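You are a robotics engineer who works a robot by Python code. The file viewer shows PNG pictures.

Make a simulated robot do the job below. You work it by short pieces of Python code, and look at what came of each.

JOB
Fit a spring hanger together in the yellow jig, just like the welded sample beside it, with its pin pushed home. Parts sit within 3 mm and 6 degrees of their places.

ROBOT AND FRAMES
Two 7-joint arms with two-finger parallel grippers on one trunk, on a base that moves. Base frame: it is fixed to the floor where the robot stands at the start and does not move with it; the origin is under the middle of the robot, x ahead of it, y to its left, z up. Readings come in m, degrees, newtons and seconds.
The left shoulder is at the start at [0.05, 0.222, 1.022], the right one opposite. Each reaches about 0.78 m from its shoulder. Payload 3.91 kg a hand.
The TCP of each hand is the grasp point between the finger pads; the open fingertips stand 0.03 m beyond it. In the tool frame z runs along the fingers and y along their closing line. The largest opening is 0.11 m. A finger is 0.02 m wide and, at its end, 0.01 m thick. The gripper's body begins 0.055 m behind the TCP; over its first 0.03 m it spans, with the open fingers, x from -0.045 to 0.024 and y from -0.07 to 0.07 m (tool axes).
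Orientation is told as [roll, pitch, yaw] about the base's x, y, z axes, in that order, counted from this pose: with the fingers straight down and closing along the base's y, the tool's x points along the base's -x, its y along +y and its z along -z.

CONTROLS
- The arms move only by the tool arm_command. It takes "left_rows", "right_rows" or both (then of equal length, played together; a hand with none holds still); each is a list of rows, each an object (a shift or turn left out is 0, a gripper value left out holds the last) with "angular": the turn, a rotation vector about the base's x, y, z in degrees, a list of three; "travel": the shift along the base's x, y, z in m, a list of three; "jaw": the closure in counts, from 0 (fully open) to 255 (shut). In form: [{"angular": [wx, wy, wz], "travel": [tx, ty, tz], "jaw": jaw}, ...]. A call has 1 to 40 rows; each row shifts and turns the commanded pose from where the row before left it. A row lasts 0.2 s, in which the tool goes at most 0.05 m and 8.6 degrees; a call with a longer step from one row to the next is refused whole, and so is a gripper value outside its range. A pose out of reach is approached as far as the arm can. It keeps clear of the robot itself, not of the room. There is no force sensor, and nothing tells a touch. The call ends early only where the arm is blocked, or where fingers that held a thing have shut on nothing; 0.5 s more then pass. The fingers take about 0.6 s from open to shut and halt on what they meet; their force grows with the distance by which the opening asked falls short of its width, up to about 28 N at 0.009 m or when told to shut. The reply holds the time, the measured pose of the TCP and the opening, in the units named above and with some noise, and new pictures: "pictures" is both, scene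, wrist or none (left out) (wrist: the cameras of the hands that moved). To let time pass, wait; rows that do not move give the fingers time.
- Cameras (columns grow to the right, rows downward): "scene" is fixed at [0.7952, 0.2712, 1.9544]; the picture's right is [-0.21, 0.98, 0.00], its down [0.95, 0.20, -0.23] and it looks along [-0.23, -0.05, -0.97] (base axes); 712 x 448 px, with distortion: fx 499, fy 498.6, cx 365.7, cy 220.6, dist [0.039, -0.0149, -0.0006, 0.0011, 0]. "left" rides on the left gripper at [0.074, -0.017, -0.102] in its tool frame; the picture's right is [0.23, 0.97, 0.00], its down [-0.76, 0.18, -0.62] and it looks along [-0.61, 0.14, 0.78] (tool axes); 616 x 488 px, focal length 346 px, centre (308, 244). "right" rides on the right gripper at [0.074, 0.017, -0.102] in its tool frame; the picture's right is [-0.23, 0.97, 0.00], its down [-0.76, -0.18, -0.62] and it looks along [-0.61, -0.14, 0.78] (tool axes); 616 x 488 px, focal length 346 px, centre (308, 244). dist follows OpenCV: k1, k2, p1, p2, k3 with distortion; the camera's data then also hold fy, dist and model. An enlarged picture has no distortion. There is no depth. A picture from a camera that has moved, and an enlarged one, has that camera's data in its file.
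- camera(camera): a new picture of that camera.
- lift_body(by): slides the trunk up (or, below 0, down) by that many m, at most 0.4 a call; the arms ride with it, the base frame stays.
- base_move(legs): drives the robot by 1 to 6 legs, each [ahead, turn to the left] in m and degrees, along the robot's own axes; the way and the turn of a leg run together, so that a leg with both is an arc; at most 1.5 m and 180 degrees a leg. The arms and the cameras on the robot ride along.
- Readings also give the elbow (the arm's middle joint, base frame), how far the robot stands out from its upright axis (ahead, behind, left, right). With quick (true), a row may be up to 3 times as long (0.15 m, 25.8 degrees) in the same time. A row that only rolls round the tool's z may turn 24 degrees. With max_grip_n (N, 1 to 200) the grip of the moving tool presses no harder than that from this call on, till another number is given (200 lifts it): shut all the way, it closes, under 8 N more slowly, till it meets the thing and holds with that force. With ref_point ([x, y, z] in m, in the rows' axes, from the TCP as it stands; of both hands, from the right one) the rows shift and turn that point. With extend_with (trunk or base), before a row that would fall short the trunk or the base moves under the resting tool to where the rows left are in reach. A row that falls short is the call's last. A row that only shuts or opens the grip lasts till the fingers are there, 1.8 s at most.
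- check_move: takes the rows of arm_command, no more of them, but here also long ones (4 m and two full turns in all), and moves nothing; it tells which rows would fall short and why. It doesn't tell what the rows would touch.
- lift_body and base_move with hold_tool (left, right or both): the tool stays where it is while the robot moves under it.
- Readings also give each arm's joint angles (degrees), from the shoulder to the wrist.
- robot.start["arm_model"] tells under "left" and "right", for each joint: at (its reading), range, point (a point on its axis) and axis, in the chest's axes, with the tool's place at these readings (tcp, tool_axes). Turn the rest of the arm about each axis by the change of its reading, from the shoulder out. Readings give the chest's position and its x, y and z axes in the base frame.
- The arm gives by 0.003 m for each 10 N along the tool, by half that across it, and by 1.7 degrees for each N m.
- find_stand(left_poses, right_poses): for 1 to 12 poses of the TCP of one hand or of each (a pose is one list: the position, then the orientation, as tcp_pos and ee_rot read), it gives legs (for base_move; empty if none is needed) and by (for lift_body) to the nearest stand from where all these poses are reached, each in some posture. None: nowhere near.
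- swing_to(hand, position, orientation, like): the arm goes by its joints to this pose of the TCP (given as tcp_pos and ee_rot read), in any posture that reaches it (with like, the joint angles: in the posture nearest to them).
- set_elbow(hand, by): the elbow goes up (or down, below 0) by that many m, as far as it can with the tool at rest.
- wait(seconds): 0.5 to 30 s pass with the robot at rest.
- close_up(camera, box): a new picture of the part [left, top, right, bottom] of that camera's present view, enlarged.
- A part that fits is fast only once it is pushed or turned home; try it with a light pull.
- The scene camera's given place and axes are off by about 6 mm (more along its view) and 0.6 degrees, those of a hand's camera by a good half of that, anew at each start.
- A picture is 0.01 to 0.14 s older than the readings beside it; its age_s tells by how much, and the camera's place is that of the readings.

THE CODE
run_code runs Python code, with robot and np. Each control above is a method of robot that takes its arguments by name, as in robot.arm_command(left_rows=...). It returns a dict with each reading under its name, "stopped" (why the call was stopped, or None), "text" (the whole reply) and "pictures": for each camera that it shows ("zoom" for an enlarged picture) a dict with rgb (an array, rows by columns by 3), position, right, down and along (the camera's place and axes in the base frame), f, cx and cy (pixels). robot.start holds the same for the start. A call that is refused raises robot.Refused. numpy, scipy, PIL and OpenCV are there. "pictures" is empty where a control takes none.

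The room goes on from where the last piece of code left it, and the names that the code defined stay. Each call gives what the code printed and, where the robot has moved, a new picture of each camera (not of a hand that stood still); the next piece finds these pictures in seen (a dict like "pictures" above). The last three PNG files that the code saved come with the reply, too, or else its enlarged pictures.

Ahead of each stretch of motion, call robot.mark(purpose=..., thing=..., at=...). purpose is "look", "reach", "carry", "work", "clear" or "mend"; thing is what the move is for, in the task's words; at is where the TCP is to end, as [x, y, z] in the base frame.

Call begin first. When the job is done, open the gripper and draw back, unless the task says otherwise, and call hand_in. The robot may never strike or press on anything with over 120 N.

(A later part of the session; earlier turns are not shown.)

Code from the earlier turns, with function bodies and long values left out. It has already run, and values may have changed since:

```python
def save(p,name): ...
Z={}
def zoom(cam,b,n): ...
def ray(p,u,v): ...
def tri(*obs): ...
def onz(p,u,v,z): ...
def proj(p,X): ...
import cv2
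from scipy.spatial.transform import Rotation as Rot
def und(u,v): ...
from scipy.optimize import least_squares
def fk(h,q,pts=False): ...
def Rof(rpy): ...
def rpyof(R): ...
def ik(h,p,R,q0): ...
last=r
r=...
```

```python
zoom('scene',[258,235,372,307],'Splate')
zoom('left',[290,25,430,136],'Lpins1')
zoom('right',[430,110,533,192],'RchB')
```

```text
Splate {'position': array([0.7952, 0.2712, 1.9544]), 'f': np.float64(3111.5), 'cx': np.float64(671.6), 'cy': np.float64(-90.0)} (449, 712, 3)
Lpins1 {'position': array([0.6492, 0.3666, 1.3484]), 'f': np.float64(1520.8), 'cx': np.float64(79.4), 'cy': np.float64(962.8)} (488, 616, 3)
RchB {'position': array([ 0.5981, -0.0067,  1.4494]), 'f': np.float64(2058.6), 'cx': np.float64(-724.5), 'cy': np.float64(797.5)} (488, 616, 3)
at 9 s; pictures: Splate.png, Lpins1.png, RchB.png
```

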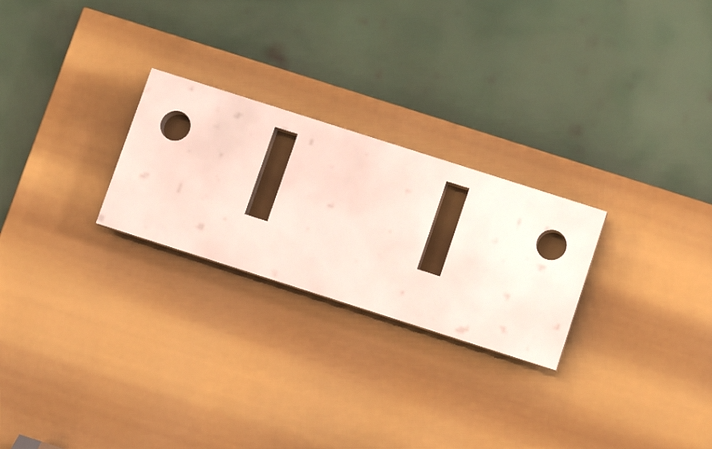

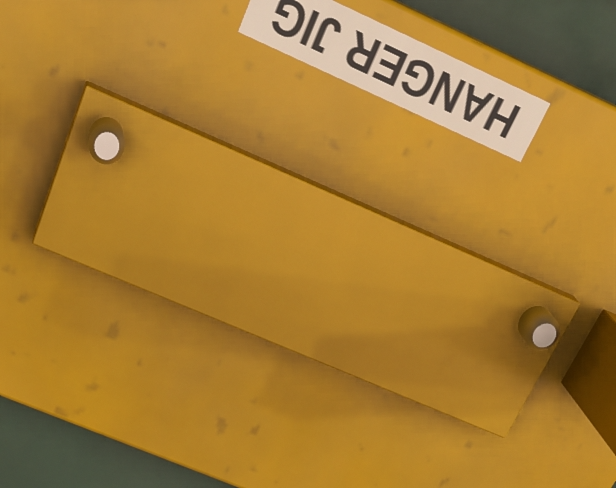

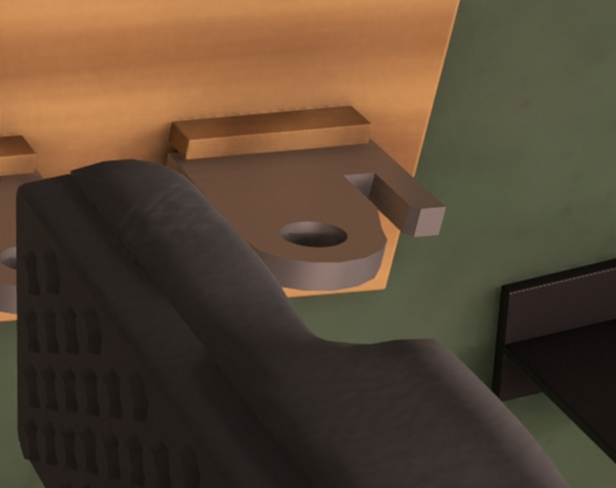

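```python
OBS={}
def add(n,*o): OBS.setdefault(n,[]); OBS[n]=[x for x in OBS[n] if x[0] not in [y[0] for y in o]]+list(o)
add('bolt1',('jig',194,72.5),('Ljig',141,107),('Ljig1',124.5,8))
add('bolt2',('jig',140.5,257.5),('Ljig',70,261),('Ljig1',48,262))
add('bolt3',('jig',515,379.5),('Ljig',450,349),('Ljig1',438,415))
add('bolt4',('jig',561.5,188.5),('Ljig1',562.5,210.5))
add('jc1',('jig',177,42.5),('Ljig',121,69))
add('jc2',('jig',109,274),('Ljig',38,266),('Ljig1',13,276))
add('jc3',('jig',533,411),('Ljig',459,362),('Ljig1',446,443))
add('jc4',('jig',590,172),('Ljig1',603,189))
add('lab1',('jig',305,93),('Ljig',281,125),('Ljig1',273,49))
add('lab2',('jig',298,119),('Ljig',267,149),('Ljig1',258,88),('Lpins1',238,32))
add('lab3',('jig',448,165.5),('Ljig',437,193),('Ljig1',433,169),('Lpins1',521,162))
add('lab4',('jig',454.5,139),('Ljig',453,171),('Ljig1',451.5,133),('Lpins1',550,103))
add('pad1',('jig',229,144),('Ljig',177,180),('Lpins1',86,85))
add('pad2',('jig',208,217),('Ljig',149,237),('Lpins1',34,242))
add('pad3',('jig',479,303),('Lpins1',504,436))
add('pin1',('jig',243.5,164),('Ljig',190,215),('Lpins1',106.5,146))
add('pin2',('jig',483,240.5),('Ljig',453,279),('Lpins1',544,335))
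add('post1',('jig',558,234),('Ljig',541,403),('Ljig1',544,323))
add('post2',('jig',584,241),('Ljig',567,409),('Ljig1',571,335))
add('post3',('jig',573,286),('Ljig',539,437),('Ljig1',537,387))
add('post4',('jig',547,278),('Ljig',513,432),('Ljig1',511,376))
add('tray1',('Splate',84,8),('Ltray',14,47),('Rtray',60,131))
add('tray2',('tray',555,119),('Ltray',592,205),('Rtray',594,76))
add('tray3',('tray',461,430),('RchB',386,288))
add('tray4',('tray',154,327),('Rtray1',65,480))
add('pl1',('Splate',152,68.5),('Ltray',77,111),('Rtray',128,163))
add('pl2',('Splate',607,212),('Ltray',429,203),('Rtray',440,131))
add('pl3',('Splate',556,370),('Ltray',414,280),('Rtray1',448,81))
add('pl4',('Splate',96,223),('Rtray',119,243),('Rtray1',116.5,117))
add('hole1',('Splate',175.5,125.5),('Rtray1',146,20))
add('hole2',('Splate',551.5,245),('Ltray',395,221),('Rtray',404,160))
add('hA1',('lugs',103,151),('LchA',79,216))
add('hA2',('lugs',93,181),('LchA',80,252))
add('hA3',('lugs',115,188),('LchA',114,263))
add('hA4',('lugs',126,158),('LchA',113,227))
add('hB1',('lugs',593,314),('RchB',420,208))
add('hB2',('lugs',616,321),('RchB',445,206))
add('hB3',('lugs',607,351),('RchB',438,234))
add('hB4',('lugs',584,344),('RchB',413,236))
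add('sc1',('samp',108,271),('Rsamp',60,167),('Lsamp',72,105))
add('sc2',('samp',642,426),('Rsamp',546,113))
add('sh1',('samp',214,347),('Rsamp',218,241),('Lsamp',152,261))
add('sh2',('samp',240,354),('Rsamp',242,239),('Lsamp',187,268))
add('sh3',('samp',232,379),('Rsamp',243,252),('Lsamp',190,289))
add('sb1',('samp',231,404),('Rsamp',270,291),('Lsamp',174,343))
def camof(n):
    p=Z[n]
    if abs(p['position'][2]-1.9544)<1e-3: return 'scene'
    return 'left' if n[0]=='L' else 'right'
def shot(n): return (camof(n),)+tuple(np.round(Z[n]['position'],4))
CAL={c:np.zeros(6) for c in('scene','left','right')};SH={}
def corr(n,cal=None,sh=None):
    cal=CAL if cal is None else cal; sh=SH if sh is None else sh
    p=Z[n];c=cal[camof(n)]+sh.get(shot(n),0)
    R=np.array([p['right'],p['down'],p['along']]).T
    U,_,V=np.linalg.svd(R);R=U@V
    pos=p['position']+R@c[:3]/1000;R=R@cv2.Rodrigues(np.radians(c[3:]))[0]
    return dict(position=pos,right=R[:,0],down=R[:,1],along=R[:,2],f=p['f'],cx=p['cx']-0.5,cy=p['cy']-0.5,rgb=p['rgb'])
GROUPS=[['bolt1','bolt2','bolt3','bolt4'],['jc1','jc2','jc3','jc4'],['lab1','lab2','lab3','lab4'],['pad1','pad2','pad3'],['pin1','pin2'],['post1','post2','post3','post4'],['tray1','tray2','tray3','tray4'],['pl1','pl2','pl3','pl4','hole1','hole2'],['hA1','hA2','hA3','hA4','hB1','hB2','hB3','hB4'],['sc1','sc2'],['sh1','sh2','sh3']]
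P={}
EXTRA=[]
def BA(verbose=True):
    global CAL,SH,P,COV
    names=[n for n in OBS if len(OBS[n])>1]
    pics=sorted({o[0] for n in names for o in OBS[n]})
    shots=sorted({shot(n) for n in pics if camof(n)!='scene'})
    cams=list(CAL)
    x0=np.r_[np.concatenate([CAL[c] for c in cams]),np.zeros(6*len(shots)),np.concatenate([tri(*[(corr(a),b,c) for a,b,c in OBS[n]])[0]*1000 for n in names])]
    by={p:[(i,o[1],o[2]) for i,n in enumerate(names) for o in OBS[n] if o[0]==p] for p in pics}
    by={p:np.array(v) for p,v in by.items()}
    G=[[names.index(n) for n in g if n in names] for g in GROUPS];G=[g for g in G if len(g)>1]
    def un(x):
        return {c:x[6*i:6*i+6] for i,c in enumerate(cams)},{s:x[18+6*i:24+6*i] for i,s in enumerate(shots)},x[18+6*len(shots):].reshape(-1,3)
    def f(x):
        cal,sh,X=un(x);r=[]
        for p in pics:
            b=by[p];r.append((proj(corr(p,cal,sh),X[b[:,0].astype(int)]/1000)-b[:,1:]).ravel()/0.8)
        for c in cams: r.append(cal[c]/(np.array([6,6,10,.5,.5,.5]) if c=='scene' else np.array([3,3,4,.3,.3,.3])))
        for s in shots: r.append(sh[s]/np.array([.5,.5,.5,.05,.05,.05]))
        for g in G: r.append((X[g,2]-X[g,2].mean())/0.1)
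        for e in EXTRA: r.append(e(cal,sh,dict(zip(names,X))))
        return np.concatenate(r)
    s=least_squares(f,x0,loss='soft_l1',f_scale=2,max_nfev=30)
    CAL,SH,X=un(s.x);P=dict(zip(names,X/1000))
    COV=np.linalg.inv(s.jac.T@s.jac);sd=np.sqrt(np.diag(COV))
    for i,c in enumerate(cams): print(c,CAL[c].round(2),'+-',sd[6*i:6*i+6].round(2))
    if verbose:
        for k in SH: print(k[0],np.array(k[1:]),SH[k].round(2))
    for n in names:
        for o in OBS[n]:
            e=proj(corr(o[0]),P[n])-o[1:]
            if np.abs(e).max()>2: print('bad',n,o,e.round(1))
    print('cost',s.cost,len(s.fun)-len(x0))
BA()
for n in P: print(n,(P[n]*1000).round(1))
```

```text
scene [ 0.32 -0.57  0.62 -0.08  0.02  0.22] +- [3.02 3.18 3.43 0.15 0.14 0.14]
left [-2.   -3.19  0.69 -0.32  0.17  0.14] +- [2.26 2.52 2.81 0.14 0.14 0.11]
right [ 0.14  1.5  -3.16 -0.14  0.13 -0.21] +- [2.34 2.46 2.84 0.18 0.15 0.12]
left [0.3776 0.2937 1.2279] [-0.52  0.21  0.26 -0.18 -0.05  0.02]
left [0.6492 0.3666 1.3484] [ 0.28 -1.43 -0.12  0.13  0.06 -0.01]
right [ 0.318  -0.0811  1.3306] [ 0.5   0.05  0.16 -0.01  0.01 -0.01]
right [ 0.5981 -0.0067  1.4494] [-0.42  0.29 -0.84  0.01 -0.01  0.  ]
bad bolt1 ('Ljig', 141, 107) [-0.6  4.4]
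bad bolt2 ('Ljig', 70, 261) [0.6 2.9]
bad jc1 ('jig', 177, 42.5) [ 0.7 -2.6]
bad jc1 ('Ljig', 121, 69) [-0.5  2.6]
bad jc2 ('Ljig', 38, 266) [-0.4  2.5]
bad pad2 ('Ljig', 149, 237) [-0.3  3.4]
bad tray3 ('tray', 461, 430) [0.6 2.3]
cost 115.33730466375837 153
bolt1 [680.8 359.9 866.9]
bolt2 [788.5 348.3 866.9]
bolt3 [811.1 564.2 866.9]
bolt4 [703.2 575.7 866.9]
jc1 [664.  347.1 862.5]
jc2 [800.7 333.1 862.6]
jc3 [826.2 577.3 862.6]
jc4 [690.5 591.3 862.6]
lab1 [679.  425.1 861.6]
lab2 [694.4 423.3 861.6]
lab3 [703.6 511.9 861.6]
lab4 [687.9 513.4 861.6]
pad1 [716.3 385.9 870.5]
pad2 [758.6 381.9 870.5]
pad3 [775.  537.9 870.5]
pin1 [727.5 394.8 879.6]
pin2 [741.9 533.  879.6]
post1 [733.6 552.9 953. ]
post2 [734.9 566.2 953.1]
post3 [758.5 563.9 953. ]
post4 [757.1 550.5 953.1]
tray1 [618.8  18.2 856.5]
tray2 [649.7 305.3 856.5]
tray3 [935.1 276.8 856.5]
tray4 [904.8  -9.9 856.5]
pl1 [637.6  51.2 873.6]
pl2 [655.1 219.2 873.6]
pl3 [712.1 213.5 873.7]
pl4 [694.8  45.6 873.3]
hole1 [655.9  64.7 874. ]
hole2 [670.4 202.6 873.7]
hA1 [862.3 109.3 920.1]
hA2 [870.4 108.3 920.1]
hA3 [871.  114.7 920.1]
hA4 [862.8 115.8 920.2]
hB1 [877.  252.7 920.1]
hB2 [877.6 259.2 920.2]
hB3 [885.7 258.6 920.1]
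hB4 [885.1 252.  920.1]
sc1 [1024.6  -15.4  858.5]
sc2 [1034.4  152.7  858.5]
sh1 [1027.4   33.2  910.2]
sh2 [1027.7   41.   910.2]
sh3 [1034.2   40.6  910.2]
sb1 [1036.8   46.4  928.2]
at 9 s; pictures: none, as the robot has not moved
```

```python
zoom('left',[95,135,198,217],'Lf1')
zoom('left',[395,195,498,277],'Lf2')
print(np.array(Z['L1']['position']),last['left_tcp_pos'],last['left_ee_rot'])
for rr in (robot.start,last):
  for h in ('left','right'):
    p,R=fk(h,rr[h+'_joint angles']);C=np.array(rr['chest axes']).T
    print(h,(C@p+rr['chest position']-rr[h+'_tcp_pos']).round(4),rpyof(C@R).round(2),rr[h+'_ee_rot'])
```

```text
Lf1 {'position': array([0.6492, 0.3666, 1.3484]), 'f': np.float64(2058.6), 'cx': np.float64(1269.1), 'cy': np.float64(648.7)} (488, 616, 3)
Lf2 {'position': array([0.6492, 0.3666, 1.3484]), 'f': np.float64(2058.6), 'cx': np.float64(-516.2), 'cy': np.float64(291.6)} (488, 616, 3)
[0.6492 0.3666 1.3484] [0.7222, 0.3877, 1.2455] [0.0, 0.0, 1.9]
left [ 0.001  -0.     -0.0006] [0.05 0.01 0.06] [0.0, 0.0, 0.1]
right [ 0.0002 -0.0007 -0.0012] [-0.   -0.07 -0.15] [0.0, -0.1, -0.1]
left [0.0001 0.0001 0.0005] [-0.04 -0.01  1.82] [0.0, 0.0, 1.9]
right [0.0005 0.0016 0.0005] [-0.03 -0.04  1.67] [0.0, -0.1, 1.7]
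at 9 s; pictures: Lf1.png, Lf2.png
```

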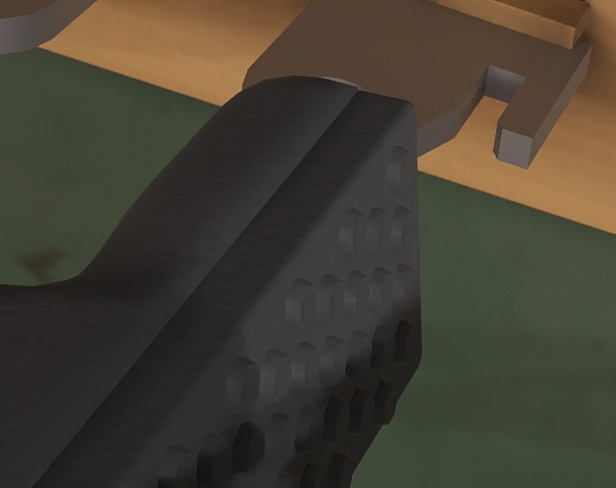

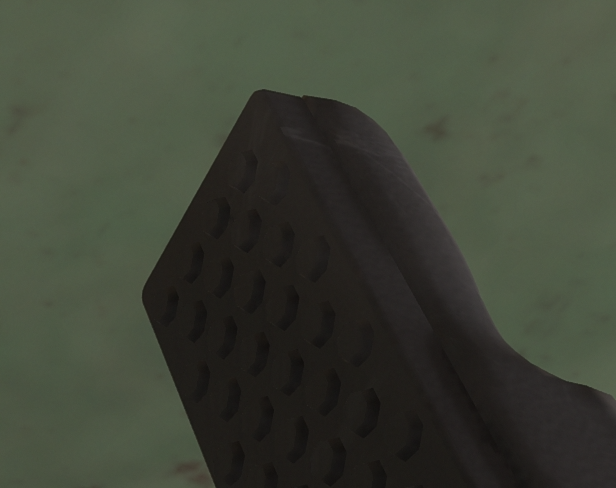

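```python
for rr,p in((robot.start,Z['L0']),(last,Z['Lf1'])):
    Rt=Rof(rr['left_ee_rot']);print((Rt.T@(p['position']-rr['left_tcp_pos'])).round(5));print((Rt.T@np.array([p['right'],p['down'],p['along']]).T).T.round(4))
ph=np.arctan2(0.1413,0.6067);th=np.arccos(0.7822)
RC=np.array([[np.sin(ph),np.cos(ph),0],[-np.cos(th)*np.cos(ph),np.cos(th)*np.sin(ph),-np.sin(th)],[-np.sin(th)*np.cos(ph),np.sin(th)*np.sin(ph),np.cos(th)]]).T
TC=np.array([0.0740,-0.0172,-0.1020])
def intool(n,c):
    p=Z[n];pos=TC+RC@c[:3]/1000;R=RC@cv2.Rodrigues(np.radians(c[3:]))[0]
    return dict(position=pos,right=R[:,0],down=R[:,1],along=R[:,2],f=p['f'],cx=p['cx']-0.5,cy=p['cy']-0.5,rgb=p['rgb'])
def onplane(p,u,v,ax,val):
    o,d=ray(p,u,v);return o+d*(val-o[ax])/d[ax]
for c in (np.zeros(6),CAL['left']):
  for n,u,v,y in (('Lf1',415,101,-.055),('Lf1',422,362,-.055),('Lf2',256,87,.055),('Lf2',140,297,.055)):
    print(n,(onplane(intool(n,c),u,v,1,y)*1000).round(1),(onplane(intool(n,c),u,v,2,0.03)*1000).round(1))
```

```text
[ 0.07453 -0.01677 -0.1016 ]
[[ 2.264e-01  9.740e-01  2.000e-04]
 [-7.619e-01  1.773e-01 -6.230e-01]
 [-6.068e-01  1.409e-01  7.822e-01]]
[ 0.07366 -0.01867 -0.1029 ]
[[ 0.2285  0.9735  0.0024]
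 [-0.7612  0.1803 -0.623 ]
 [-0.6068  0.1406  0.7822]]
Lf1 [ 13.2 -55.   13.7] [  4.6 -60.3  30. ]
Lf1 [ -5.1 -55.   13.7] [-16.3 -60.3  30. ]
Lf2 [ 8.2 55.  22.5] [ 4.2 59.3 30. ]
Lf2 [-11.6  55.   22.5] [-16.8  59.3  30. ]
Lf1 [ 17.2 -55.   10.4] [  6.8 -61.3  30. ]
Lf1 [ -0.2 -55.   10.3] [-13.7 -61.3  30. ]
Lf2 [ 7.5 55.  27.4] [ 6.1 56.5 30. ]
Lf2 [-12.8  55.   27.3] [-14.6  56.6  30. ]
at 9 s; pictures: none, as the robot has not moved
```

```python
from scipy.spatial.transform import Slerp
from scipy.ndimage import gaussian_filter1d
CMD={h:[np.array(last[h+'_tcp_pos'],float),Rof(last[h+'_ee_rot']),0.] for h in('left','right')}
CMD['left'][1]=Rof([0,0,1.85])
def jaw(w): return float(np.clip(255*(1-w/0.11),0,255))
def plan(h,wps,v=0.045,w=8.0,blend=0.35,ramp=1.5):
    # wps: list of (pos, rpy or R, opening or None)
    ps=[CMD[h][0]];Rs=[CMD[h][1]];js=[CMD[h][2]]
    for p,R,o in wps:
        ps.append(np.array(p,float));Rs.append(Rs[-1] if R is None else (Rof(R) if np.shape(R)==(3,) else R));js.append(js[-1] if o is None else jaw(o))
    T=[0]
    for i in range(1,len(ps)):
        T.append(T[-1]+max(np.linalg.norm(ps[i]-ps[i-1])/v,np.degrees(Rot.from_matrix(Rs[i]@Rs[i-1].T).magnitude())/w,1e-3))
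    T=np.array(T);L=T[-1];N=600;s=np.linspace(0,L,N)
    pp=np.stack([np.interp(s,T,np.array(ps)[:,k]) for k in range(3)],1)
    if len(ps)>2 and blend>0:
        sg=min(blend/L*N,N/5);ext=np.r_[2*pp[0]-pp[:0:-1],pp,2*pp[-1]-pp[-2::-1]]
        pp=gaussian_filter1d(ext,sg,axis=0)[N-1:2*N-1]
    n=max(1,int(np.ceil(L+ramp)));t=np.linspace(0,n,n*50+1)
    vel=np.clip(np.minimum(t,n-t)/max(ramp,1e-3),0,1);c=np.r_[0,np.cumsum((vel[1:]+vel[:-1])/2)];sk=np.clip((c/c[-1]*L)[::50],0,L)
    pk=np.stack([np.interp(sk,s,pp[:,k]) for k in range(3)],1);pk[0]=ps[0];pk[-1]=ps[-1]
    Rk=Slerp(T,Rot.from_matrix(Rs))(sk);jk=np.interp(sk,T,js)
    rows=[dict(travel=(pk[i+1]-pk[i]).tolist(),angular=np.degrees((Rk[i+1]*Rk[i].inv()).as_rotvec()).tolist(),jaw=int(round(jk[i+1]))) for i in range(n)]
    return rows,pk
LOG=[]
def play(h,rows,**kw):
    global last
    r=robot.arm_command(**{h+'_rows':rows},**kw);last=r
    for w in rows:
        CMD[h][0]=CMD[h][0]+np.array(w.get('travel',[0,0,0]));CMD[h][1]=Rot.from_rotvec(np.radians(w.get('angular',[0,0,0]))).as_matrix()@CMD[h][1];CMD[h][2]=w.get('jaw',CMD[h][2])
    print('stopped',r['stopped'],'| cmd',(CMD[h][0]*1000).round(1),rpyof(CMD[h][1]).round(2),'| meas-cmd',((r[h+'_tcp_pos']-CMD[h][0])*1000).round(1),r[h+'_ee_rot'],'open',r[h+'_opening'],'q',r[h+'_joint angles'],'chest',r['chest position'],'t',r['clock'])
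    if r['stopped']: print(r['text'])
    LOG.append((h,CMD[h][0].copy(),CMD[h][1].copy(),r))
    return r
def go(h,wps,kw={},**k): return play(h,plan(h,wps,**k)[0],**kw)
pc=np.mean([P['pl%d'%i] for i in(1,2,3,4)],0);print(pc)
rows,pk=plan('left',[([pc[0],pc[1],0.975],[0,0,-95.9],0.085)])
print(len(rows));print(robot.check_move(left_rows=rows)['text'])
```

```text
[0.67491856 0.13241063 0.87355549]
14
every row is in reach
at 9 s; pictures: scene
```

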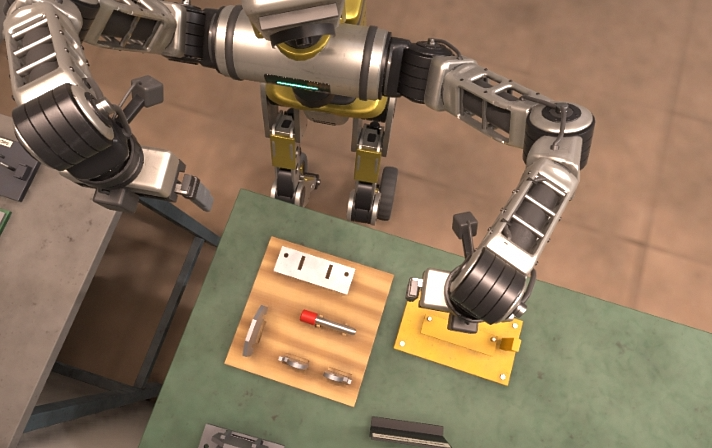

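```python
robot.mark(purpose='reach',thing='base plate of the spring hanger',at=[0.675,0.132,0.885])
U=np.array([np.sin(np.radians(5.9)),np.cos(np.radians(5.9)),0]);V=np.array([U[1],-U[0],0]);W=np.array([0,0,1.])
r=go('left',[(np.r_[pc[:2],0.975]+0.035*U,[0,0,-95.9],0.085)])
POSE={}
def snap(n,b=None,cam='left'):
    if b is None:
        p=robot.camera(camera=cam)['pictures'][cam];Z[n]=p
    else: zoom(cam,b,n)
    POSE[n]=(last,CMD['left'][0].copy(),CMD['left'][1].copy())
snap('L2')
```

```text
stopped None | cmd [678.5 167.2 975. ] [  0.    0.  -95.9] | meas-cmd [-0.6  0.4  1.5] [0.0, 0.3, -96.0] open 0.0851 q [110.0, 30.2, -109.0, 108.2, 104.0, -77.0, -24.3] chest [0.2795, 0.0635, 1.1428] t 12.4
at 12 s; pictures: scene, left
```

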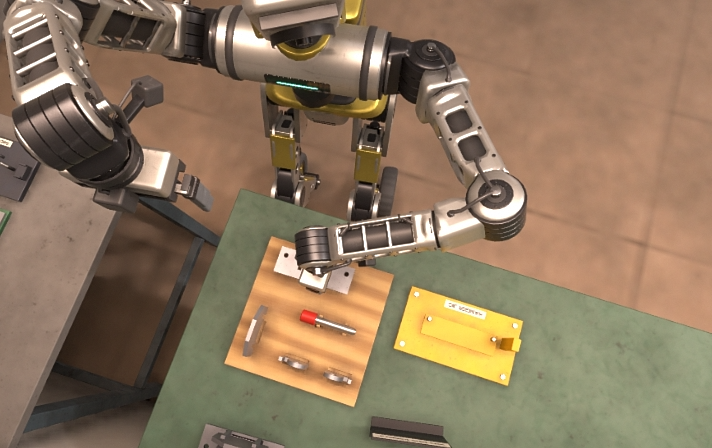

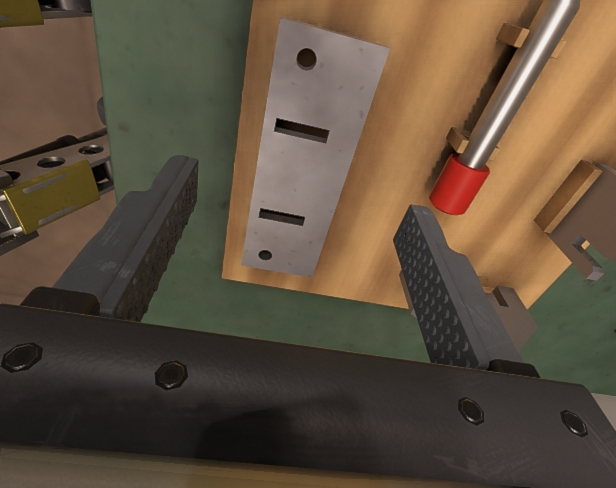

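```python
snap('L2a',[235,8,420,155])
snap('L2b',[205,190,335,293])
snap('L2c',[450,155,616,287])
for n in('L2a','L2b','L2c'):
    for k in P:
        q=proj(corr(n),P[k])
        if 0<q[0]<616 and 0<q[1]<488: print(n,k,q.round(1))
```

```text
L2a {'position': array([0.6684, 0.2428, 1.0793]), 'f': np.float64(1148.4), 'cx': np.float64(243.3), 'cy': np.float64(783.5)} (488, 616, 3)
L2b {'position': array([0.6684, 0.2428, 1.0793]), 'f': np.float64(1638.9), 'cx': np.float64(488.0), 'cy': np.float64(255.8)} (488, 616, 3)
L2c {'position': array([0.6684, 0.2428, 1.0793]), 'f': np.float64(1278.9), 'cx': np.float64(-522.7), 'cy': np.float64(329.0)} (488, 616, 3)
L2a pl2 [145.2  63.8]
L2a pl3 [503.2 158.1]
L2a hole2 [232.6 197.5]
L2b tray1 [ 85.5 430.4]
L2b pl1 [173.9 373.4]
L2b pl4 [505.6 424.7]
L2b hole1 [285.9 325.2]
L2c hA1 [499.7 474. ]
L2c hA2 [538.7 482. ]
L2c hA3 [566.  456.2]
L2c hA4 [526.2 447.7]
at 12 s; pictures: L2a.png, L2b.png, L2c.png
```

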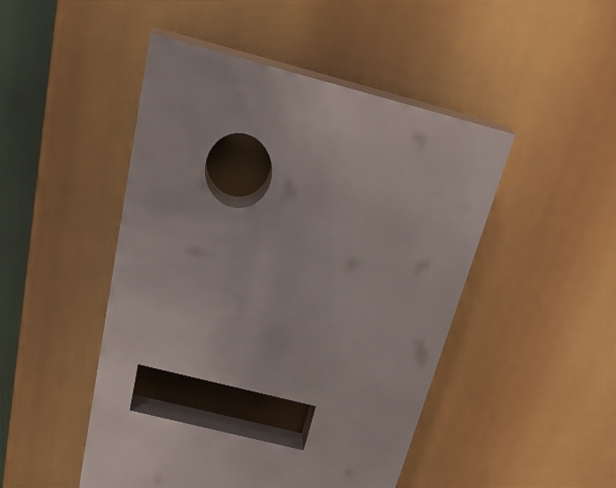

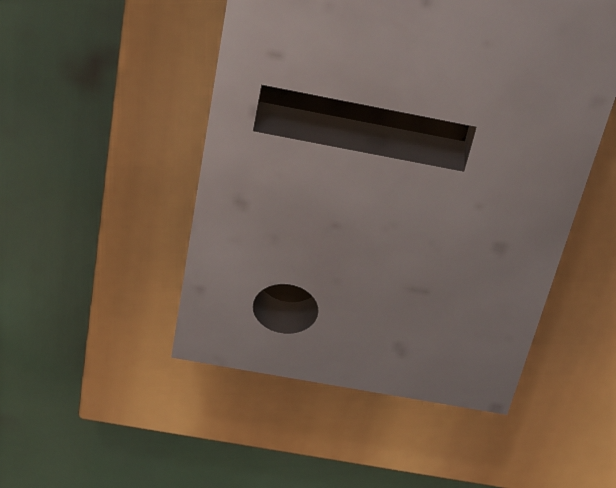

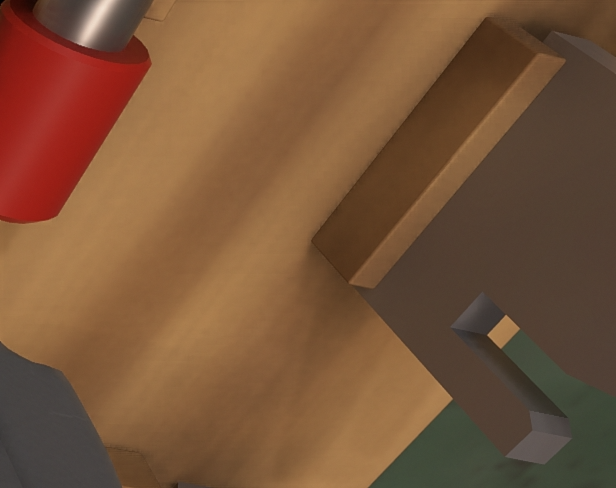

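```python
snap('Lf3',[130,140,233,222])
snap('Lf4',[370,190,473,272])
snap('L2p',[380,0,616,230])
```

```text
Lf3 {'position': array([0.6684, 0.2428, 1.0793]), 'f': np.float64(2058.6), 'cx': np.float64(1060.8), 'cy': np.float64(618.9)} (488, 616, 3)
Lf4 {'position': array([0.6684, 0.2428, 1.0793]), 'f': np.float64(2058.6), 'cx': np.float64(-367.5), 'cy': np.float64(321.4)} (488, 616, 3)
L2p {'position': array([0.6684, 0.2428, 1.0793]), 'f': np.float64(734.0), 'cx': np.float64(-37.5), 'cy': np.float64(517.7)} (488, 616, 3)
at 12 s; pictures: Lf3.png, Lf4.png, L2p.png
```

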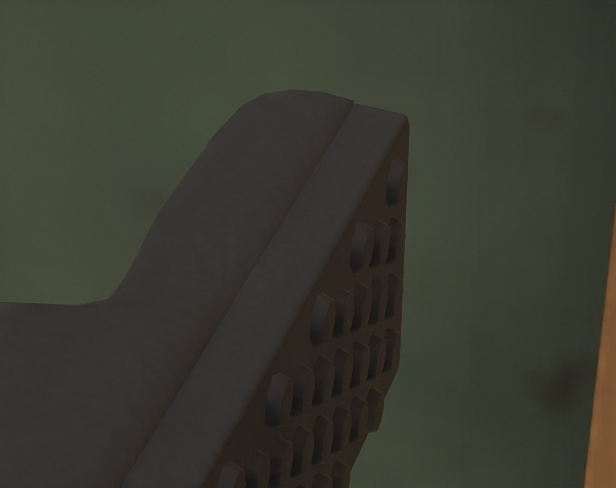

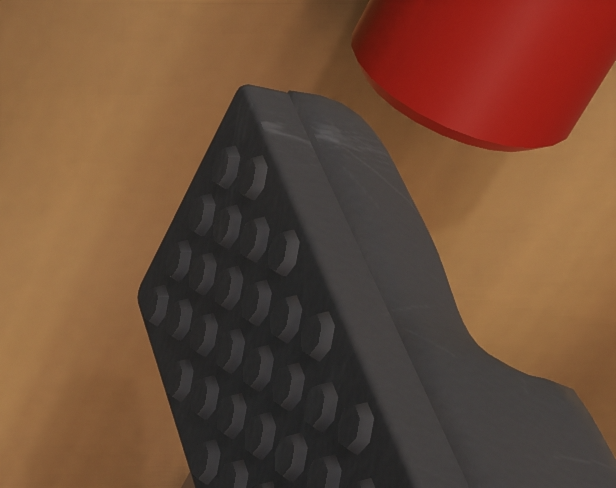

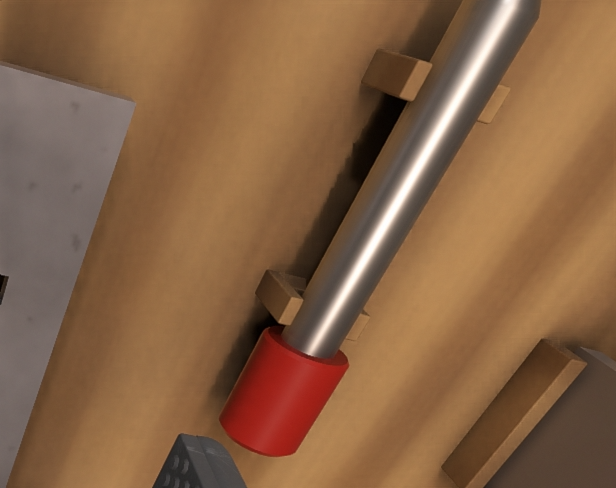

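```python
p=robot.camera(camera='right')['pictures']['right'];print(p['position'],p['right'],p['along'],Z['R1']['position'],Z['R1']['right'],Z['R1']['along'],last['right_tcp_pos'])
print(seen['left']['position'],Z['L2']['position'])
add('pl2',('L2a',150,36));add('pl3',('L2a',515,134));add('hole2',('L2a',238.5,170.5))
add('tray1',('L2b',79.5,418));add('pl1',('L2b',172,357));add('pl4',('L2b',508,413));add('hole1',('L2b',285.5,309))
add('hA1',('L2c',505,456));add('hA2',('L2c',544,464));add('hA3',('L2c',571,438));add('hA4',('L2c',531,430))
add('s11',('Splate',275,127),('L2b',261,85))  # inner, near
OBS['s11']=[('Splate',297,134),('L2b',261,85)]
add('s12',('Splate',267,220.5),('L2b',476,126))
add('s13',('Splate',245,214),('L2b',464,171))
add('s14',('Splate',275,127),('L2b',253,131))
add('s21',('Splate',469,188),('L2a',138,364.5))
add('s22',('Splate',440,275.5),('L2a',316,406))
add('s23',('Splate',417.5,268.5),('L2a',304,449.5))
add('s24',('Splate',447,181.5),('L2a',130,409.5))
GROUPS[7]+=['s%d%d'%(i,j) for i in(1,2) for j in (1,2,3,4)]
FING=[('Lf1',415,101,1,-.055),('Lf1',422,362,-1,-.055),('Lf2',256,87,1,.055),('Lf2',140,297,-1,.055),('Lf3',410,114,1,-.0425),('Lf3',399,372,-1,-.0425),('Lf4',241,83,1,.0425),('Lf4',136,297,-1,.0425)]
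def fing(cal,sh,X,ret=False):
    c=cal['left'];A=[];b=[]
    for n,u,v,sx,y in FING:
        o,d=ray(intool(n,c),u,v);o=o*1000;d=d/d[2]
        A+= [[d[0],-sx,0],[d[1],0,-np.sign(y)]];b+=[-(o[0]-d[0]*o[2]),y*1000-(o[1]-d[1]*o[2])]
    A=np.array(A+[[0,0,0.5]]);b=np.array(b+[0]);x=np.linalg.lstsq(A,b,rcond=None)[0]
    if ret: return x,A@x-b
    return np.r_[(A@x-b)/0.25,(x[0]-23)/4]
EXTRA[:]=[fing]
BA();print(fing(CAL,0,0,True))
for n in P: print(n,(P[n]*1000).round(1))
```

```text
[ 0.598  -0.0066  1.4494] [0.1997 0.9798 0.    ] [ 0.6112 -0.1246 -0.7816] [ 0.5981 -0.0067  1.4494] [1.998e-01 9.798e-01 2.000e-04] [ 0.6111 -0.1245 -0.7817] [0.6731, -0.0239, 1.3481]
[0.6684 0.2428 1.0793] [0.6684 0.2428 1.0793]
scene [ 1.78  3.1  -6.89 -0.09  0.03  0.2 ] +- [2.11 2.2  2.61 0.11 0.11 0.09]
left [ 1.16 -2.62  3.55 -0.25  0.2  -0.09] +- [0.26 1.47 1.87 0.09 0.09 0.07]
right [ 1.92  3.16 -2.62 -0.16  0.02 -0.28] +- [1.43 2.04 2.   0.15 0.12 0.1 ]
left [0.3776 0.2937 1.2279] [-0.97  0.56 -0.21 -0.04 -0.08 -0.02]
left [0.6492 0.3666 1.3484] [ 0.57 -0.2   0.1   0.    0.01  0.14]
left [0.6684 0.2428 1.0793] [-0.08 -0.33  0.22  0.01  0.05 -0.06]
right [ 0.318  -0.0811  1.3306] [ 0.33 -0.33 -0.    0.03  0.02 -0.03]
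right [ 0.5981 -0.0067  1.4494] [-0.27  0.43 -0.04 -0.03 -0.02  0.02]
cost 57.907900476579485 209
(array([23.50160031,  9.67979157,  0.13123496]), array([ 0.06644115,  0.02813901,  0.2084688 ,  0.06866233, -0.05555183,
       -0.16142996, -0.07255548, -0.04070861,  0.05890412, -0.07625354,
       -0.13402791, -0.09647171, -0.09742635,  0.04580946, -0.02951832,
        0.11321393,  0.06561748]))
bolt1 [684.4 363.7 857.8]
bolt2 [793.8 352.1 857.8]
bolt3 [816.6 571.4 857.8]
bolt4 [706.8 583.1 857.8]
jc1 [668.2 350.9 853.6]
jc2 [806.2 336.7 853.6]
jc3 [831.7 584.7 853.6]
jc4 [693.9 598.8 853.6]
lab1 [682.2 429.5 855. ]
lab2 [697.8 427.8 855. ]
lab3 [707.  517.4 855. ]
lab4 [691.1 518.8 855. ]
pad1 [720.4 390.2 861.7]
pad2 [763.3 386.1 861.6]
pad3 [779.7 544.5 861.7]
pin1 [731.3 399.  873. ]
pin2 [745.7 538.8 873. ]
post1 [737.4 559.2 946.6]
post2 [738.7 572.7 946.6]
post3 [762.6 570.5 946.6]
post4 [761.2 556.9 946.6]
tray1 [621.7  19.1 853.5]
tray2 [652.1 307.7 853.5]
tray3 [939.8 278.  853.5]
tray4 [909.8  -9.9 853.5]
pl1 [640.9  52.2 870. ]
pl2 [658.4 221.2 870. ]
pl3 [716.2 215.6 870. ]
pl4 [698.7  46.4 870. ]
hole1 [659.3  65.3 870. ]
hole2 [673.9 204.9 870. ]
hA1 [868.1 110.2 914. ]
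hA2 [876.2 109.1 913.9]
hA3 [876.8 115.6 913.9]
hA4 [868.6 116.6 914. ]
hB1 [882.9 255.3 914. ]
hB2 [883.6 262.  914. ]
hB3 [891.8 261.3 913.9]
hB4 [891.2 254.6 913.9]
sc1 [1032.2  -15.7  852.3]
sc2 [1042.   154.2  852.3]
sh1 [1035.    33.3  904.5]
sh2 [1035.3   41.3  904.4]
sh3 [1042.    40.8  904.4]
sb1 [1044.5   46.8  922.7]
s11 [653.4 108.3 870. ]
s12 [685.8 105.1 870. ]
s13 [685.   96.7 870. ]
s14 [652.6  99.9 870. ]
s21 [660.1 172.1 870. ]
s22 [692.5 168.8 870. ]
s23 [691.7 160.5 870. ]
s24 [659.3 163.9 870. ]
at 12 s; pictures: none, as the robot has not moved
```

```python
def tcp_of(pc_):
    Rw=np.array([pc_['right'],pc_['down'],pc_['along']]).T;c=CAL['left']
    pos=TC+RC@c[:3]/1000;R=RC@cv2.Rodrigues(np.radians(c[3:]))[0]
    Rt=Rw@R.T;return pc_['position']-Rt@pos,Rt
t,Rt=tcp_of(corr('L2a'));print(t*1000,rpyof(Rt),CMD['left'][0]*1000,last['left_tcp_pos'])
t,Rt=tcp_of(corr('L2a',sh={}));print(t*1000,rpyof(Rt))
def onpl(p,u,v,X0,nrm):
    if isinstance(p,str):p=corr(p)
    o,d=ray(p,u,v);return o+d*((X0-o)@nrm)/(d@nrm)
print(onpl('L2b',467,141,P['s13'],U)*1000,onpl('L2b',258,101,P['s13'],U)*1000,onpl('L2a',302,433,P['s23'],U)*1000)
pc=np.mean([P['pl%d'%i] for i in(1,2,3,4)],0)
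def uvw(X,O): return (np.array([U,V,W])@(np.array(X)-O)*1000).round(2)
for k in GROUPS[7]: print(k,uvw(P[k],pc))
hc=(P['hole1']+P['hole2'])/2;J=(P['pin1']+P['pin2'])/2+pc-hc;J[2]=P['pad1'][2];print('J',J)
for k in ['pin1','pin2','pad1','pad2','pad3','post1','post3','jc1','jc3','bolt1','bolt3']: print(k,uvw(P[k],J))
```

```text
[677.66524376 167.74907239 976.74462991] [-6.91605653e-02  1.18149380e-01 -9.59315899e+01] [678.51630367 167.22523174 975.        ] [0.6779, 0.1676, 0.9765]
[677.66494239 167.6109631  977.14027421] [-6.76386810e-02  1.08144834e-01 -9.60046520e+01]
[685.36472705  96.62109597 861.82673761] [652.44018988 100.02351591 861.94954879] [691.72073572 160.49059535 862.09408004]
pl1 [-8.513e+01 -2.905e+01  1.000e-02]
pl2 [ 8.486e+01 -2.900e+01 -1.000e-02]
pl3 [85.2  29.07 -0.  ]
pl4 [-84.92  28.98   0.  ]
hole1 [-7.017e+01 -1.214e+01  3.000e-02]
hole2 [ 7.019e+01 -1.194e+01  2.000e-02]
s11 [-28.03 -22.38   0.  ]
s12 [-27.9  10.1  -0. ]
s13 [-3.634e+01  1.019e+01  2.000e-02]
s14 [-3.641e+01 -2.237e+01  1.000e-02]
s21 [ 3.616e+01 -2.226e+01  1.000e-02]
s22 [3.621e+01 1.028e+01 1.000e-02]
s23 [2.785e+01 1.031e+01 1.000e-02]
s24 [ 2.790e+01 -2.223e+01  1.000e-02]
J [0.75048737 0.46767722 0.86166248]
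pin1 [-70.25 -12.01  11.38]
pin2 [ 70.27 -12.07  11.38]
pad1 [-80.2  -21.95   0.  ]
pad2 [-7.978e+01  2.117e+01 -3.000e-02]
pad3 [ 7.947e+01  2.116e+01 -1.000e-02]
post1 [ 89.72 -22.46  84.94]
post3 [103.49   1.46  84.93]
jc1 [-124.66  -69.84   -8.09]
jc3 [124.72  68.76  -8.07]
bolt1 [-110.22  -55.03   -3.86]
bolt3 [109.94  55.06  -3.84]
at 12 s; pictures: none, as the robot has not moved
```

```python
OFF=np.array([-0.0008,0.0005,0.0016])
g=np.r_[pc[:2],0.8825]
robot.mark(purpose='reach',thing='base plate of the spring hanger',at=g.tolist())
rows,pk=plan('left',[(g-OFF+0.04*W,[0,0,-95.85],0.08),(g-OFF,None,0.076)],v=0.03)
r=play('left',rows+[dict(jaw=255)])
snap('L3')
```

```text
stopped None | cmd [679.4 133.4 880.9] [  0.     0.   -95.85] | meas-cmd [-1.7  0.7  0.9] [-0.2, 0.2, -95.9] open 0.0574 q [99.5, 21.6, -114.7, 103.2, 94.4, -67.8, -19.0] chest [0.2794, 0.0623, 1.1416] t 14.7
at 15 s; pictures: scene, left
```

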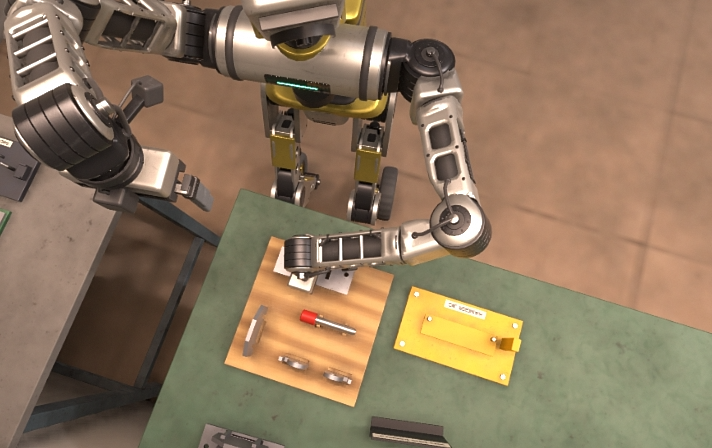

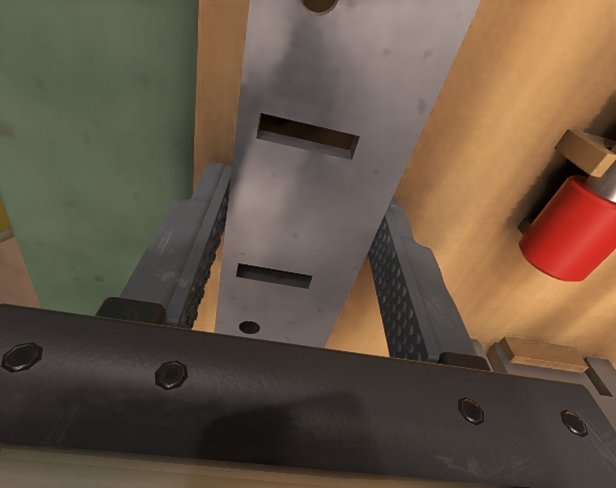

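```python
snap('L3a',[225,0,435,166]);snap('L3b',[205,245,335,348]);snap('L3p',[420,115,616,290]);snap('L3br',[470,300,616,416])
t,Rt=tcp_of(corr('L3a'));print(t*1000,rpyof(Rt))
h=J+0.0485*W-0.003*U
robot.mark(purpose='carry',thing='base plate of the spring hanger',at=(J+0.0205*W).tolist())
r=go('left',[(CMD['left'][0]+0.045*W,None,None),(h-OFF+0.012*W-0.02*U,None,None),(h-OFF,None,None)],v=0.035,ramp=2.5)
snap('L4');snap('L4a',[225,0,435,166]);snap('L4b',[205,245,335,348])
```

```text
L3a {'position': array([0.669 , 0.2085, 0.984 ]), 'f': np.float64(1014.7), 'cx': np.float64(243.5), 'cy': np.float64(715.7)} (488, 616, 3)
L3b {'position': array([0.669 , 0.2085, 0.984 ]), 'f': np.float64(1638.9), 'cx': np.float64(488.0), 'cy': np.float64(-4.7)} (488, 616, 3)
L3p {'position': array([0.669 , 0.2085, 0.984 ]), 'f': np.float64(964.6), 'cx': np.float64(-242.9), 'cy': np.float64(359.7)} (488, 616, 3)
L3br {'position': array([0.669 , 0.2085, 0.984 ]), 'f': np.float64(1455.3), 'cx': np.float64(-679.7), 'cy': np.float64(-235.6)} (488, 616, 3)
[678.18050461 133.55592638 881.65282532] [ -0.14081233   0.23699173 -95.98852728]
stopped None | cmd [751.  464.2 908.6] [  0.     0.   -95.85] | meas-cmd [-0.7  0.6  0.8] [-0.2, 0.2, -95.9] open 0.0574 q [103.8, 58.8, -118.6, 82.9, 99.3, -74.6, -76.7] chest [0.2801, 0.0638, 1.1417] t 18.1
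L4a {'position': array([0.7402, 0.5397, 1.012 ]), 'f': np.float64(1014.7), 'cx': np.float64(243.5), 'cy': np.float64(715.7)} (488, 616, 3)
L4b {'position': array([0.7402, 0.5397, 1.012 ]), 'f': np.float64(1638.9), 'cx': np.float64(488.0), 'cy': np.float64(-4.7)} (488, 616, 3)
at 18 s; pictures: scene, left, L3br.png, L4a.png, L4b.png
```

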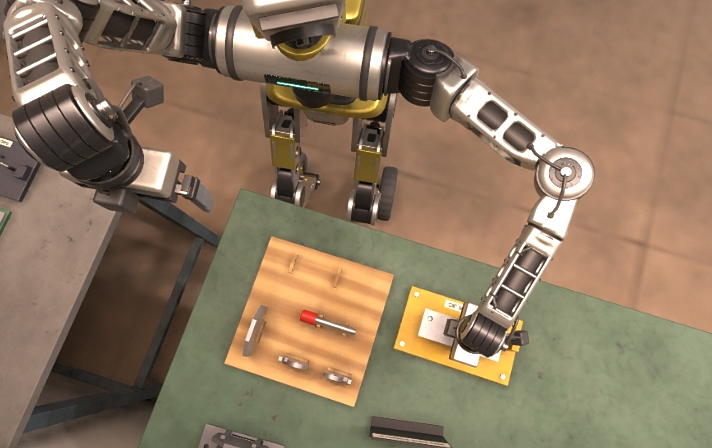

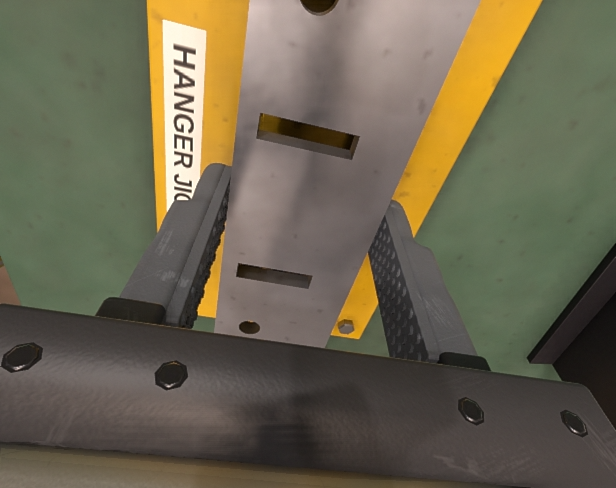

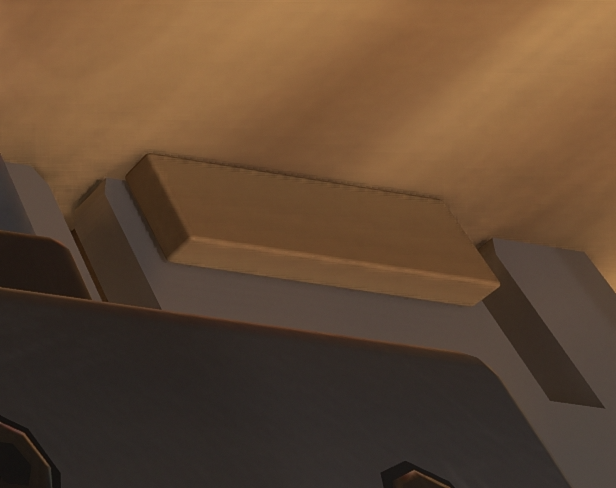

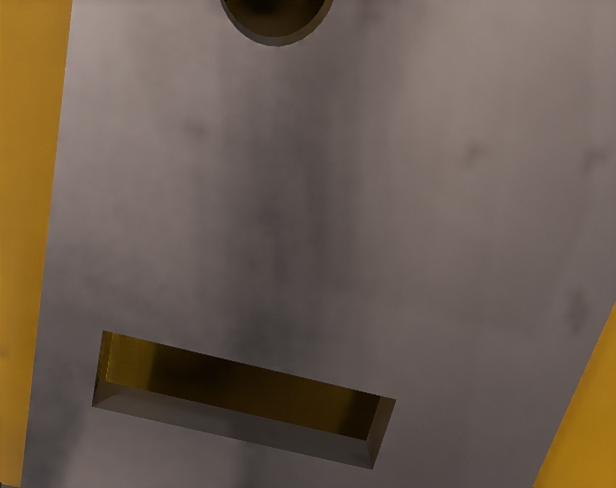

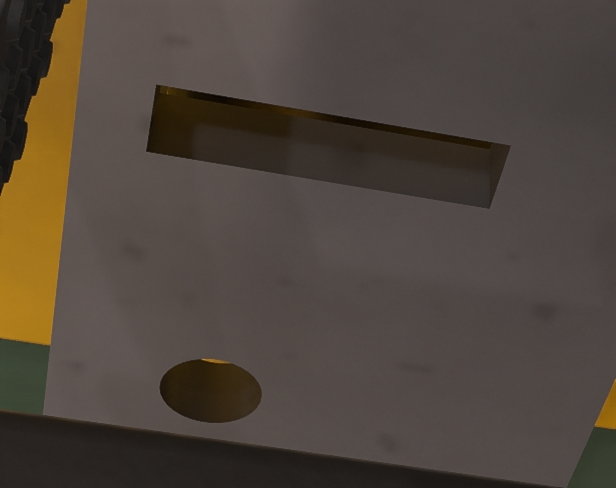

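```python
snap('L4c',[135,0,238,82]);snap('L4d',[295,280,398,362])
zoom('scene',[385,275,499,347],'Sj2')
for n in('L4c','L4d','Sj2'):
    for k in P:
        q=proj(corr(n),P[k])
        if 0<q[0]<616 and 0<q[1]<488: print(n,k,q.round(1))
```

```text
L4c {'position': array([0.7402, 0.5397, 1.012 ]), 'f': np.float64(2058.6), 'cx': np.float64(1031.1), 'cy': np.float64(1452.1)} (488, 616, 3)
L4d {'position': array([0.7402, 0.5397, 1.012 ]), 'f': np.float64(2058.6), 'cx': np.float64(78.9), 'cy': np.float64(-214.2)} (488, 616, 3)
Sj2 {'position': array([0.7952, 0.2712, 1.9544]), 'f': np.float64(3111.5), 'cx': np.float64(-118.1), 'cy': np.float64(-338.3)} (449, 712, 3)
L4c lab3 [449.8 169.2]
L4c lab4 [190.1 103.9]
L4d bolt2 [321.5 283.6]
L4d jc2 [393.3 342.9]
L4d pad2 [100.   81.7]
Sj2 bolt1 [198.5 121.6]
Sj2 bolt2 [108.5 428.3]
Sj2 jc1 [169.8  70.1]
Sj2 jc2 [ 56.9 455.3]
Sj2 lab1 [383.  154.2]
Sj2 lab2 [370.6 197.2]
Sj2 pad1 [255.9 238.3]
Sj2 pad2 [222.6 359.8]
Sj2 pin1 [279.7 273.6]
Sj2 tray2 [58.8  1. ]
at 18 s; pictures: L4c.png, L4d.png, Sj2.png
```

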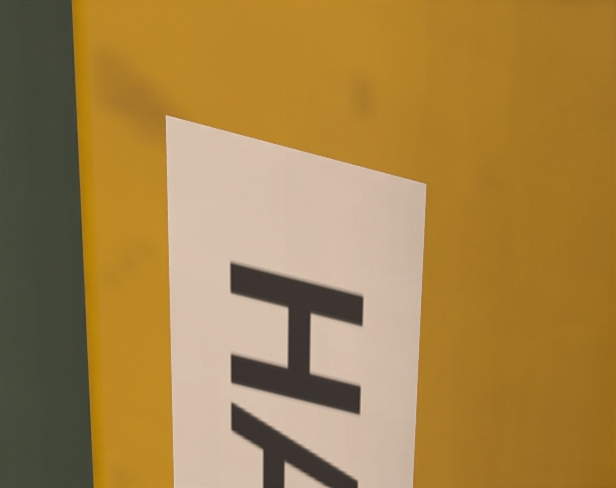

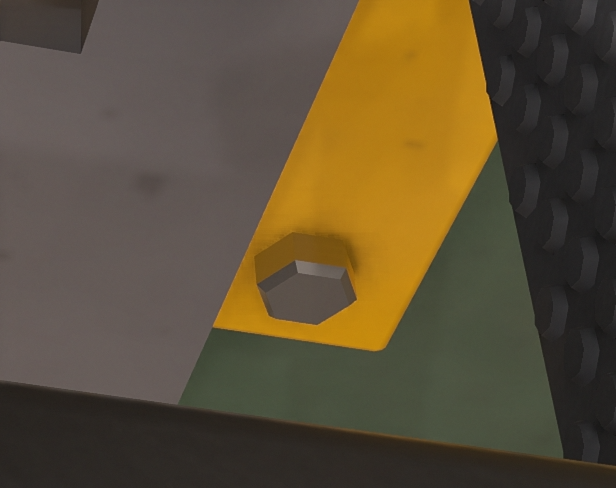

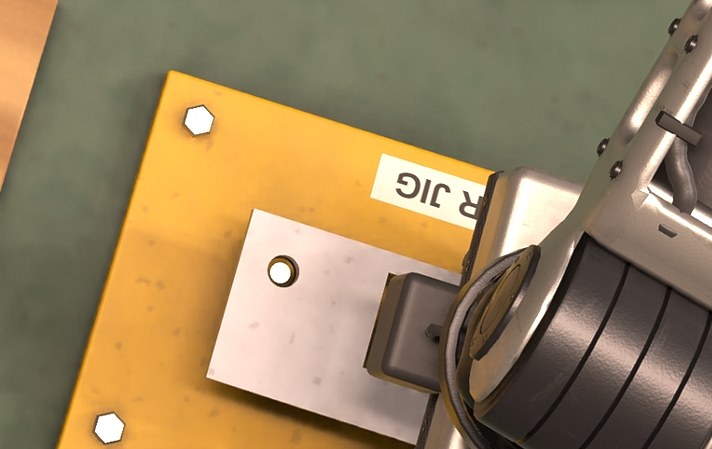

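```python
add('lab3',('L4c',426.5,184));add('lab4',('L4c',165.5,115));add('bolt2',('L4d',306,299),('Sj2',109,428));add('bolt1',('Sj2',199,120.5));add('jc2',('L4d',382,353));add('lab1',('Sj2',383,154));add('lab2',('Sj2',370.5,197));add('pin1',('Sj2',280,272.5));add('jc1',('Sj2',169,70))
BA()
def frameJ():
    global J,U,V
    d=P['pin2']-P['pin1'];d[2]=0;U=d/np.linalg.norm(d);V=np.array([U[1],-U[0],0])
    J=(P['pin1']+P['pin2'])/2+0.012*V;J[2]=P['pad1'][2];print('J',J*1000,'ang',np.degrees(np.arctan2(U[0],U[1])))
frameJ()
for k in ['pin1','pin2','pad1','pad2','pad3','post1','post3','jc1','jc3','bolt1','bolt2','bolt3','lab1','lab2','lab3','lab4']: print(k,uvw(P[k],J))
def fitpose(obs,t0,R0_,prior=None):
    # obs: (pic,u,v,model xyz mm)
    C={o[0]:corr(o[0]) for o in obs}
    def f(x):
        R=cv2.Rodrigues(np.radians(x[3:]))[0]@R0_
        r=[proj(C[n],t0+(x[:3]+R@np.array(m))/1000)-[u,v] for n,u,v,m in obs]
        if prior is not None: r.append(x/np.array(prior))
        return np.concatenate(r)
    s=least_squares(f,np.zeros(6));print('res',s.fun.round(1),'sd',np.sqrt(np.diag(np.linalg.inv(s.jac.T@s.jac))).round(2))
    return t0+s.x[:3]/1000,cv2.Rodrigues(np.radians(s.x[3:]))[0]@R0_,s.x
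RJ=np.array([V,U,W]).T
ob=[('L4a',103,330.5,(-22.3,36.25,8)),('L4a',396,399.5,(10.25,36.25,8)),('L4a',373,469,(10.25,27.9,8)),('L4a',92,406.5,(-22.3,27.9,8)),
('L4b',156.5,85,(-22.3,-27.9,8)),('L4b',510.5,146,(10.25,-27.9,8)),('L4b',489,208.5,(10.25,-36.25,8)),('L4b',146,151.5,(-22.3,-36.25,8)),('L4b',210.5,391,(-12,-70.2,8)),
('Sj2',283,271,(-12,-70.2,8)),('Sj2',253,208.5,(-29,-85,8)),('Sj2',206,377,(29,-85,8))]
tp,Rp,x=fitpose(ob,J,RJ);print(uvw(tp,J),x)
t,Rt=tcp_of(corr('L4a'));print(uvw(t,J),rpyof(Rt),(t-CMD['left'][0])*1000)
```

```text
scene [ 1.34  2.72 -5.45 -0.08  0.07  0.16] +- [2.07 2.13 2.5  0.11 0.11 0.08]
left [ 1.02 -2.63  3.09 -0.25  0.25 -0.11] +- [0.24 1.46 1.85 0.08 0.08 0.06]
right [ 2.61  3.25 -2.57 -0.13  0.04 -0.31] +- [1.41 2.03 1.99 0.15 0.12 0.1 ]
left [0.3776 0.2937 1.2279] [-1.11  0.75 -0.19 -0.06 -0.09 -0.01]
left [0.6492 0.3666 1.3484] [ 0.54 -0.35 -0.    0.03  0.01  0.16]
left [0.6684 0.2428 1.0793] [-0.64 -0.17  0.02  0.    0.03 -0.06]
left [0.7402 0.5397 1.012 ] [ 0.36 -0.25  0.17  0.02  0.02 -0.02]
right [ 0.318  -0.0811  1.3306] [ 0.37 -0.19  0.02  0.01  0.02 -0.02]
right [ 0.5981 -0.0067  1.4494] [-0.3   0.27 -0.06 -0.02 -0.02  0.02]
cost 62.67469356541048 229
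J [749.39793373 467.43350574 863.06406884] ang 5.8807459217451905
pin1 [-70.09 -12.    11.55]
pin2 [ 70.09 -12.    11.54]
pad1 [-79.99 -21.79   0.  ]
pad2 [-7.956e+01  2.123e+01 -3.000e-02]
pad3 [ 7.934e+01  2.118e+01 -1.000e-02]
post1 [ 89.5  -22.31  84.82]
post3 [103.25   1.56  84.82]
jc1 [-124.5   -69.52   -8.15]
jc3 [124.55  68.7   -8.13]
bolt1 [-109.96  -54.98   -3.34]
bolt2 [-110.24   54.63   -3.31]
bolt3 [109.57  54.86  -3.32]
lab1 [-44.82 -63.77  -6.71]
lab2 [-44.97 -48.08  -6.7 ]
lab3 [ 44.85 -48.17  -6.7 ]
lab4 [ 44.82 -64.1   -6.72]
res [-0.5  0.1  0.7  0.5  0.2 -0.2 -0.5 -1.  -0.7  0.5  0.1  0.3  0.6 -0.6
  0.2 -0.5  0.3  0.4 -1.3 -0.6  0.1 -0.6 -0.9 -0.5] sd [0.04 0.12 0.18 0.15 0.22 0.05]
[-2.04  0.66 27.55] [ 4.51024630e-01 -2.10191337e+00  2.75504468e+01  3.79949636e-01
  1.02163055e-02  4.31079863e-02]
[-2.51  0.6  46.31] [ -0.2121045    0.2155732  -95.88317368] [-1.24407479  0.68595778  0.80925134]
at 18 s; pictures: none, as the robot has not moved
```

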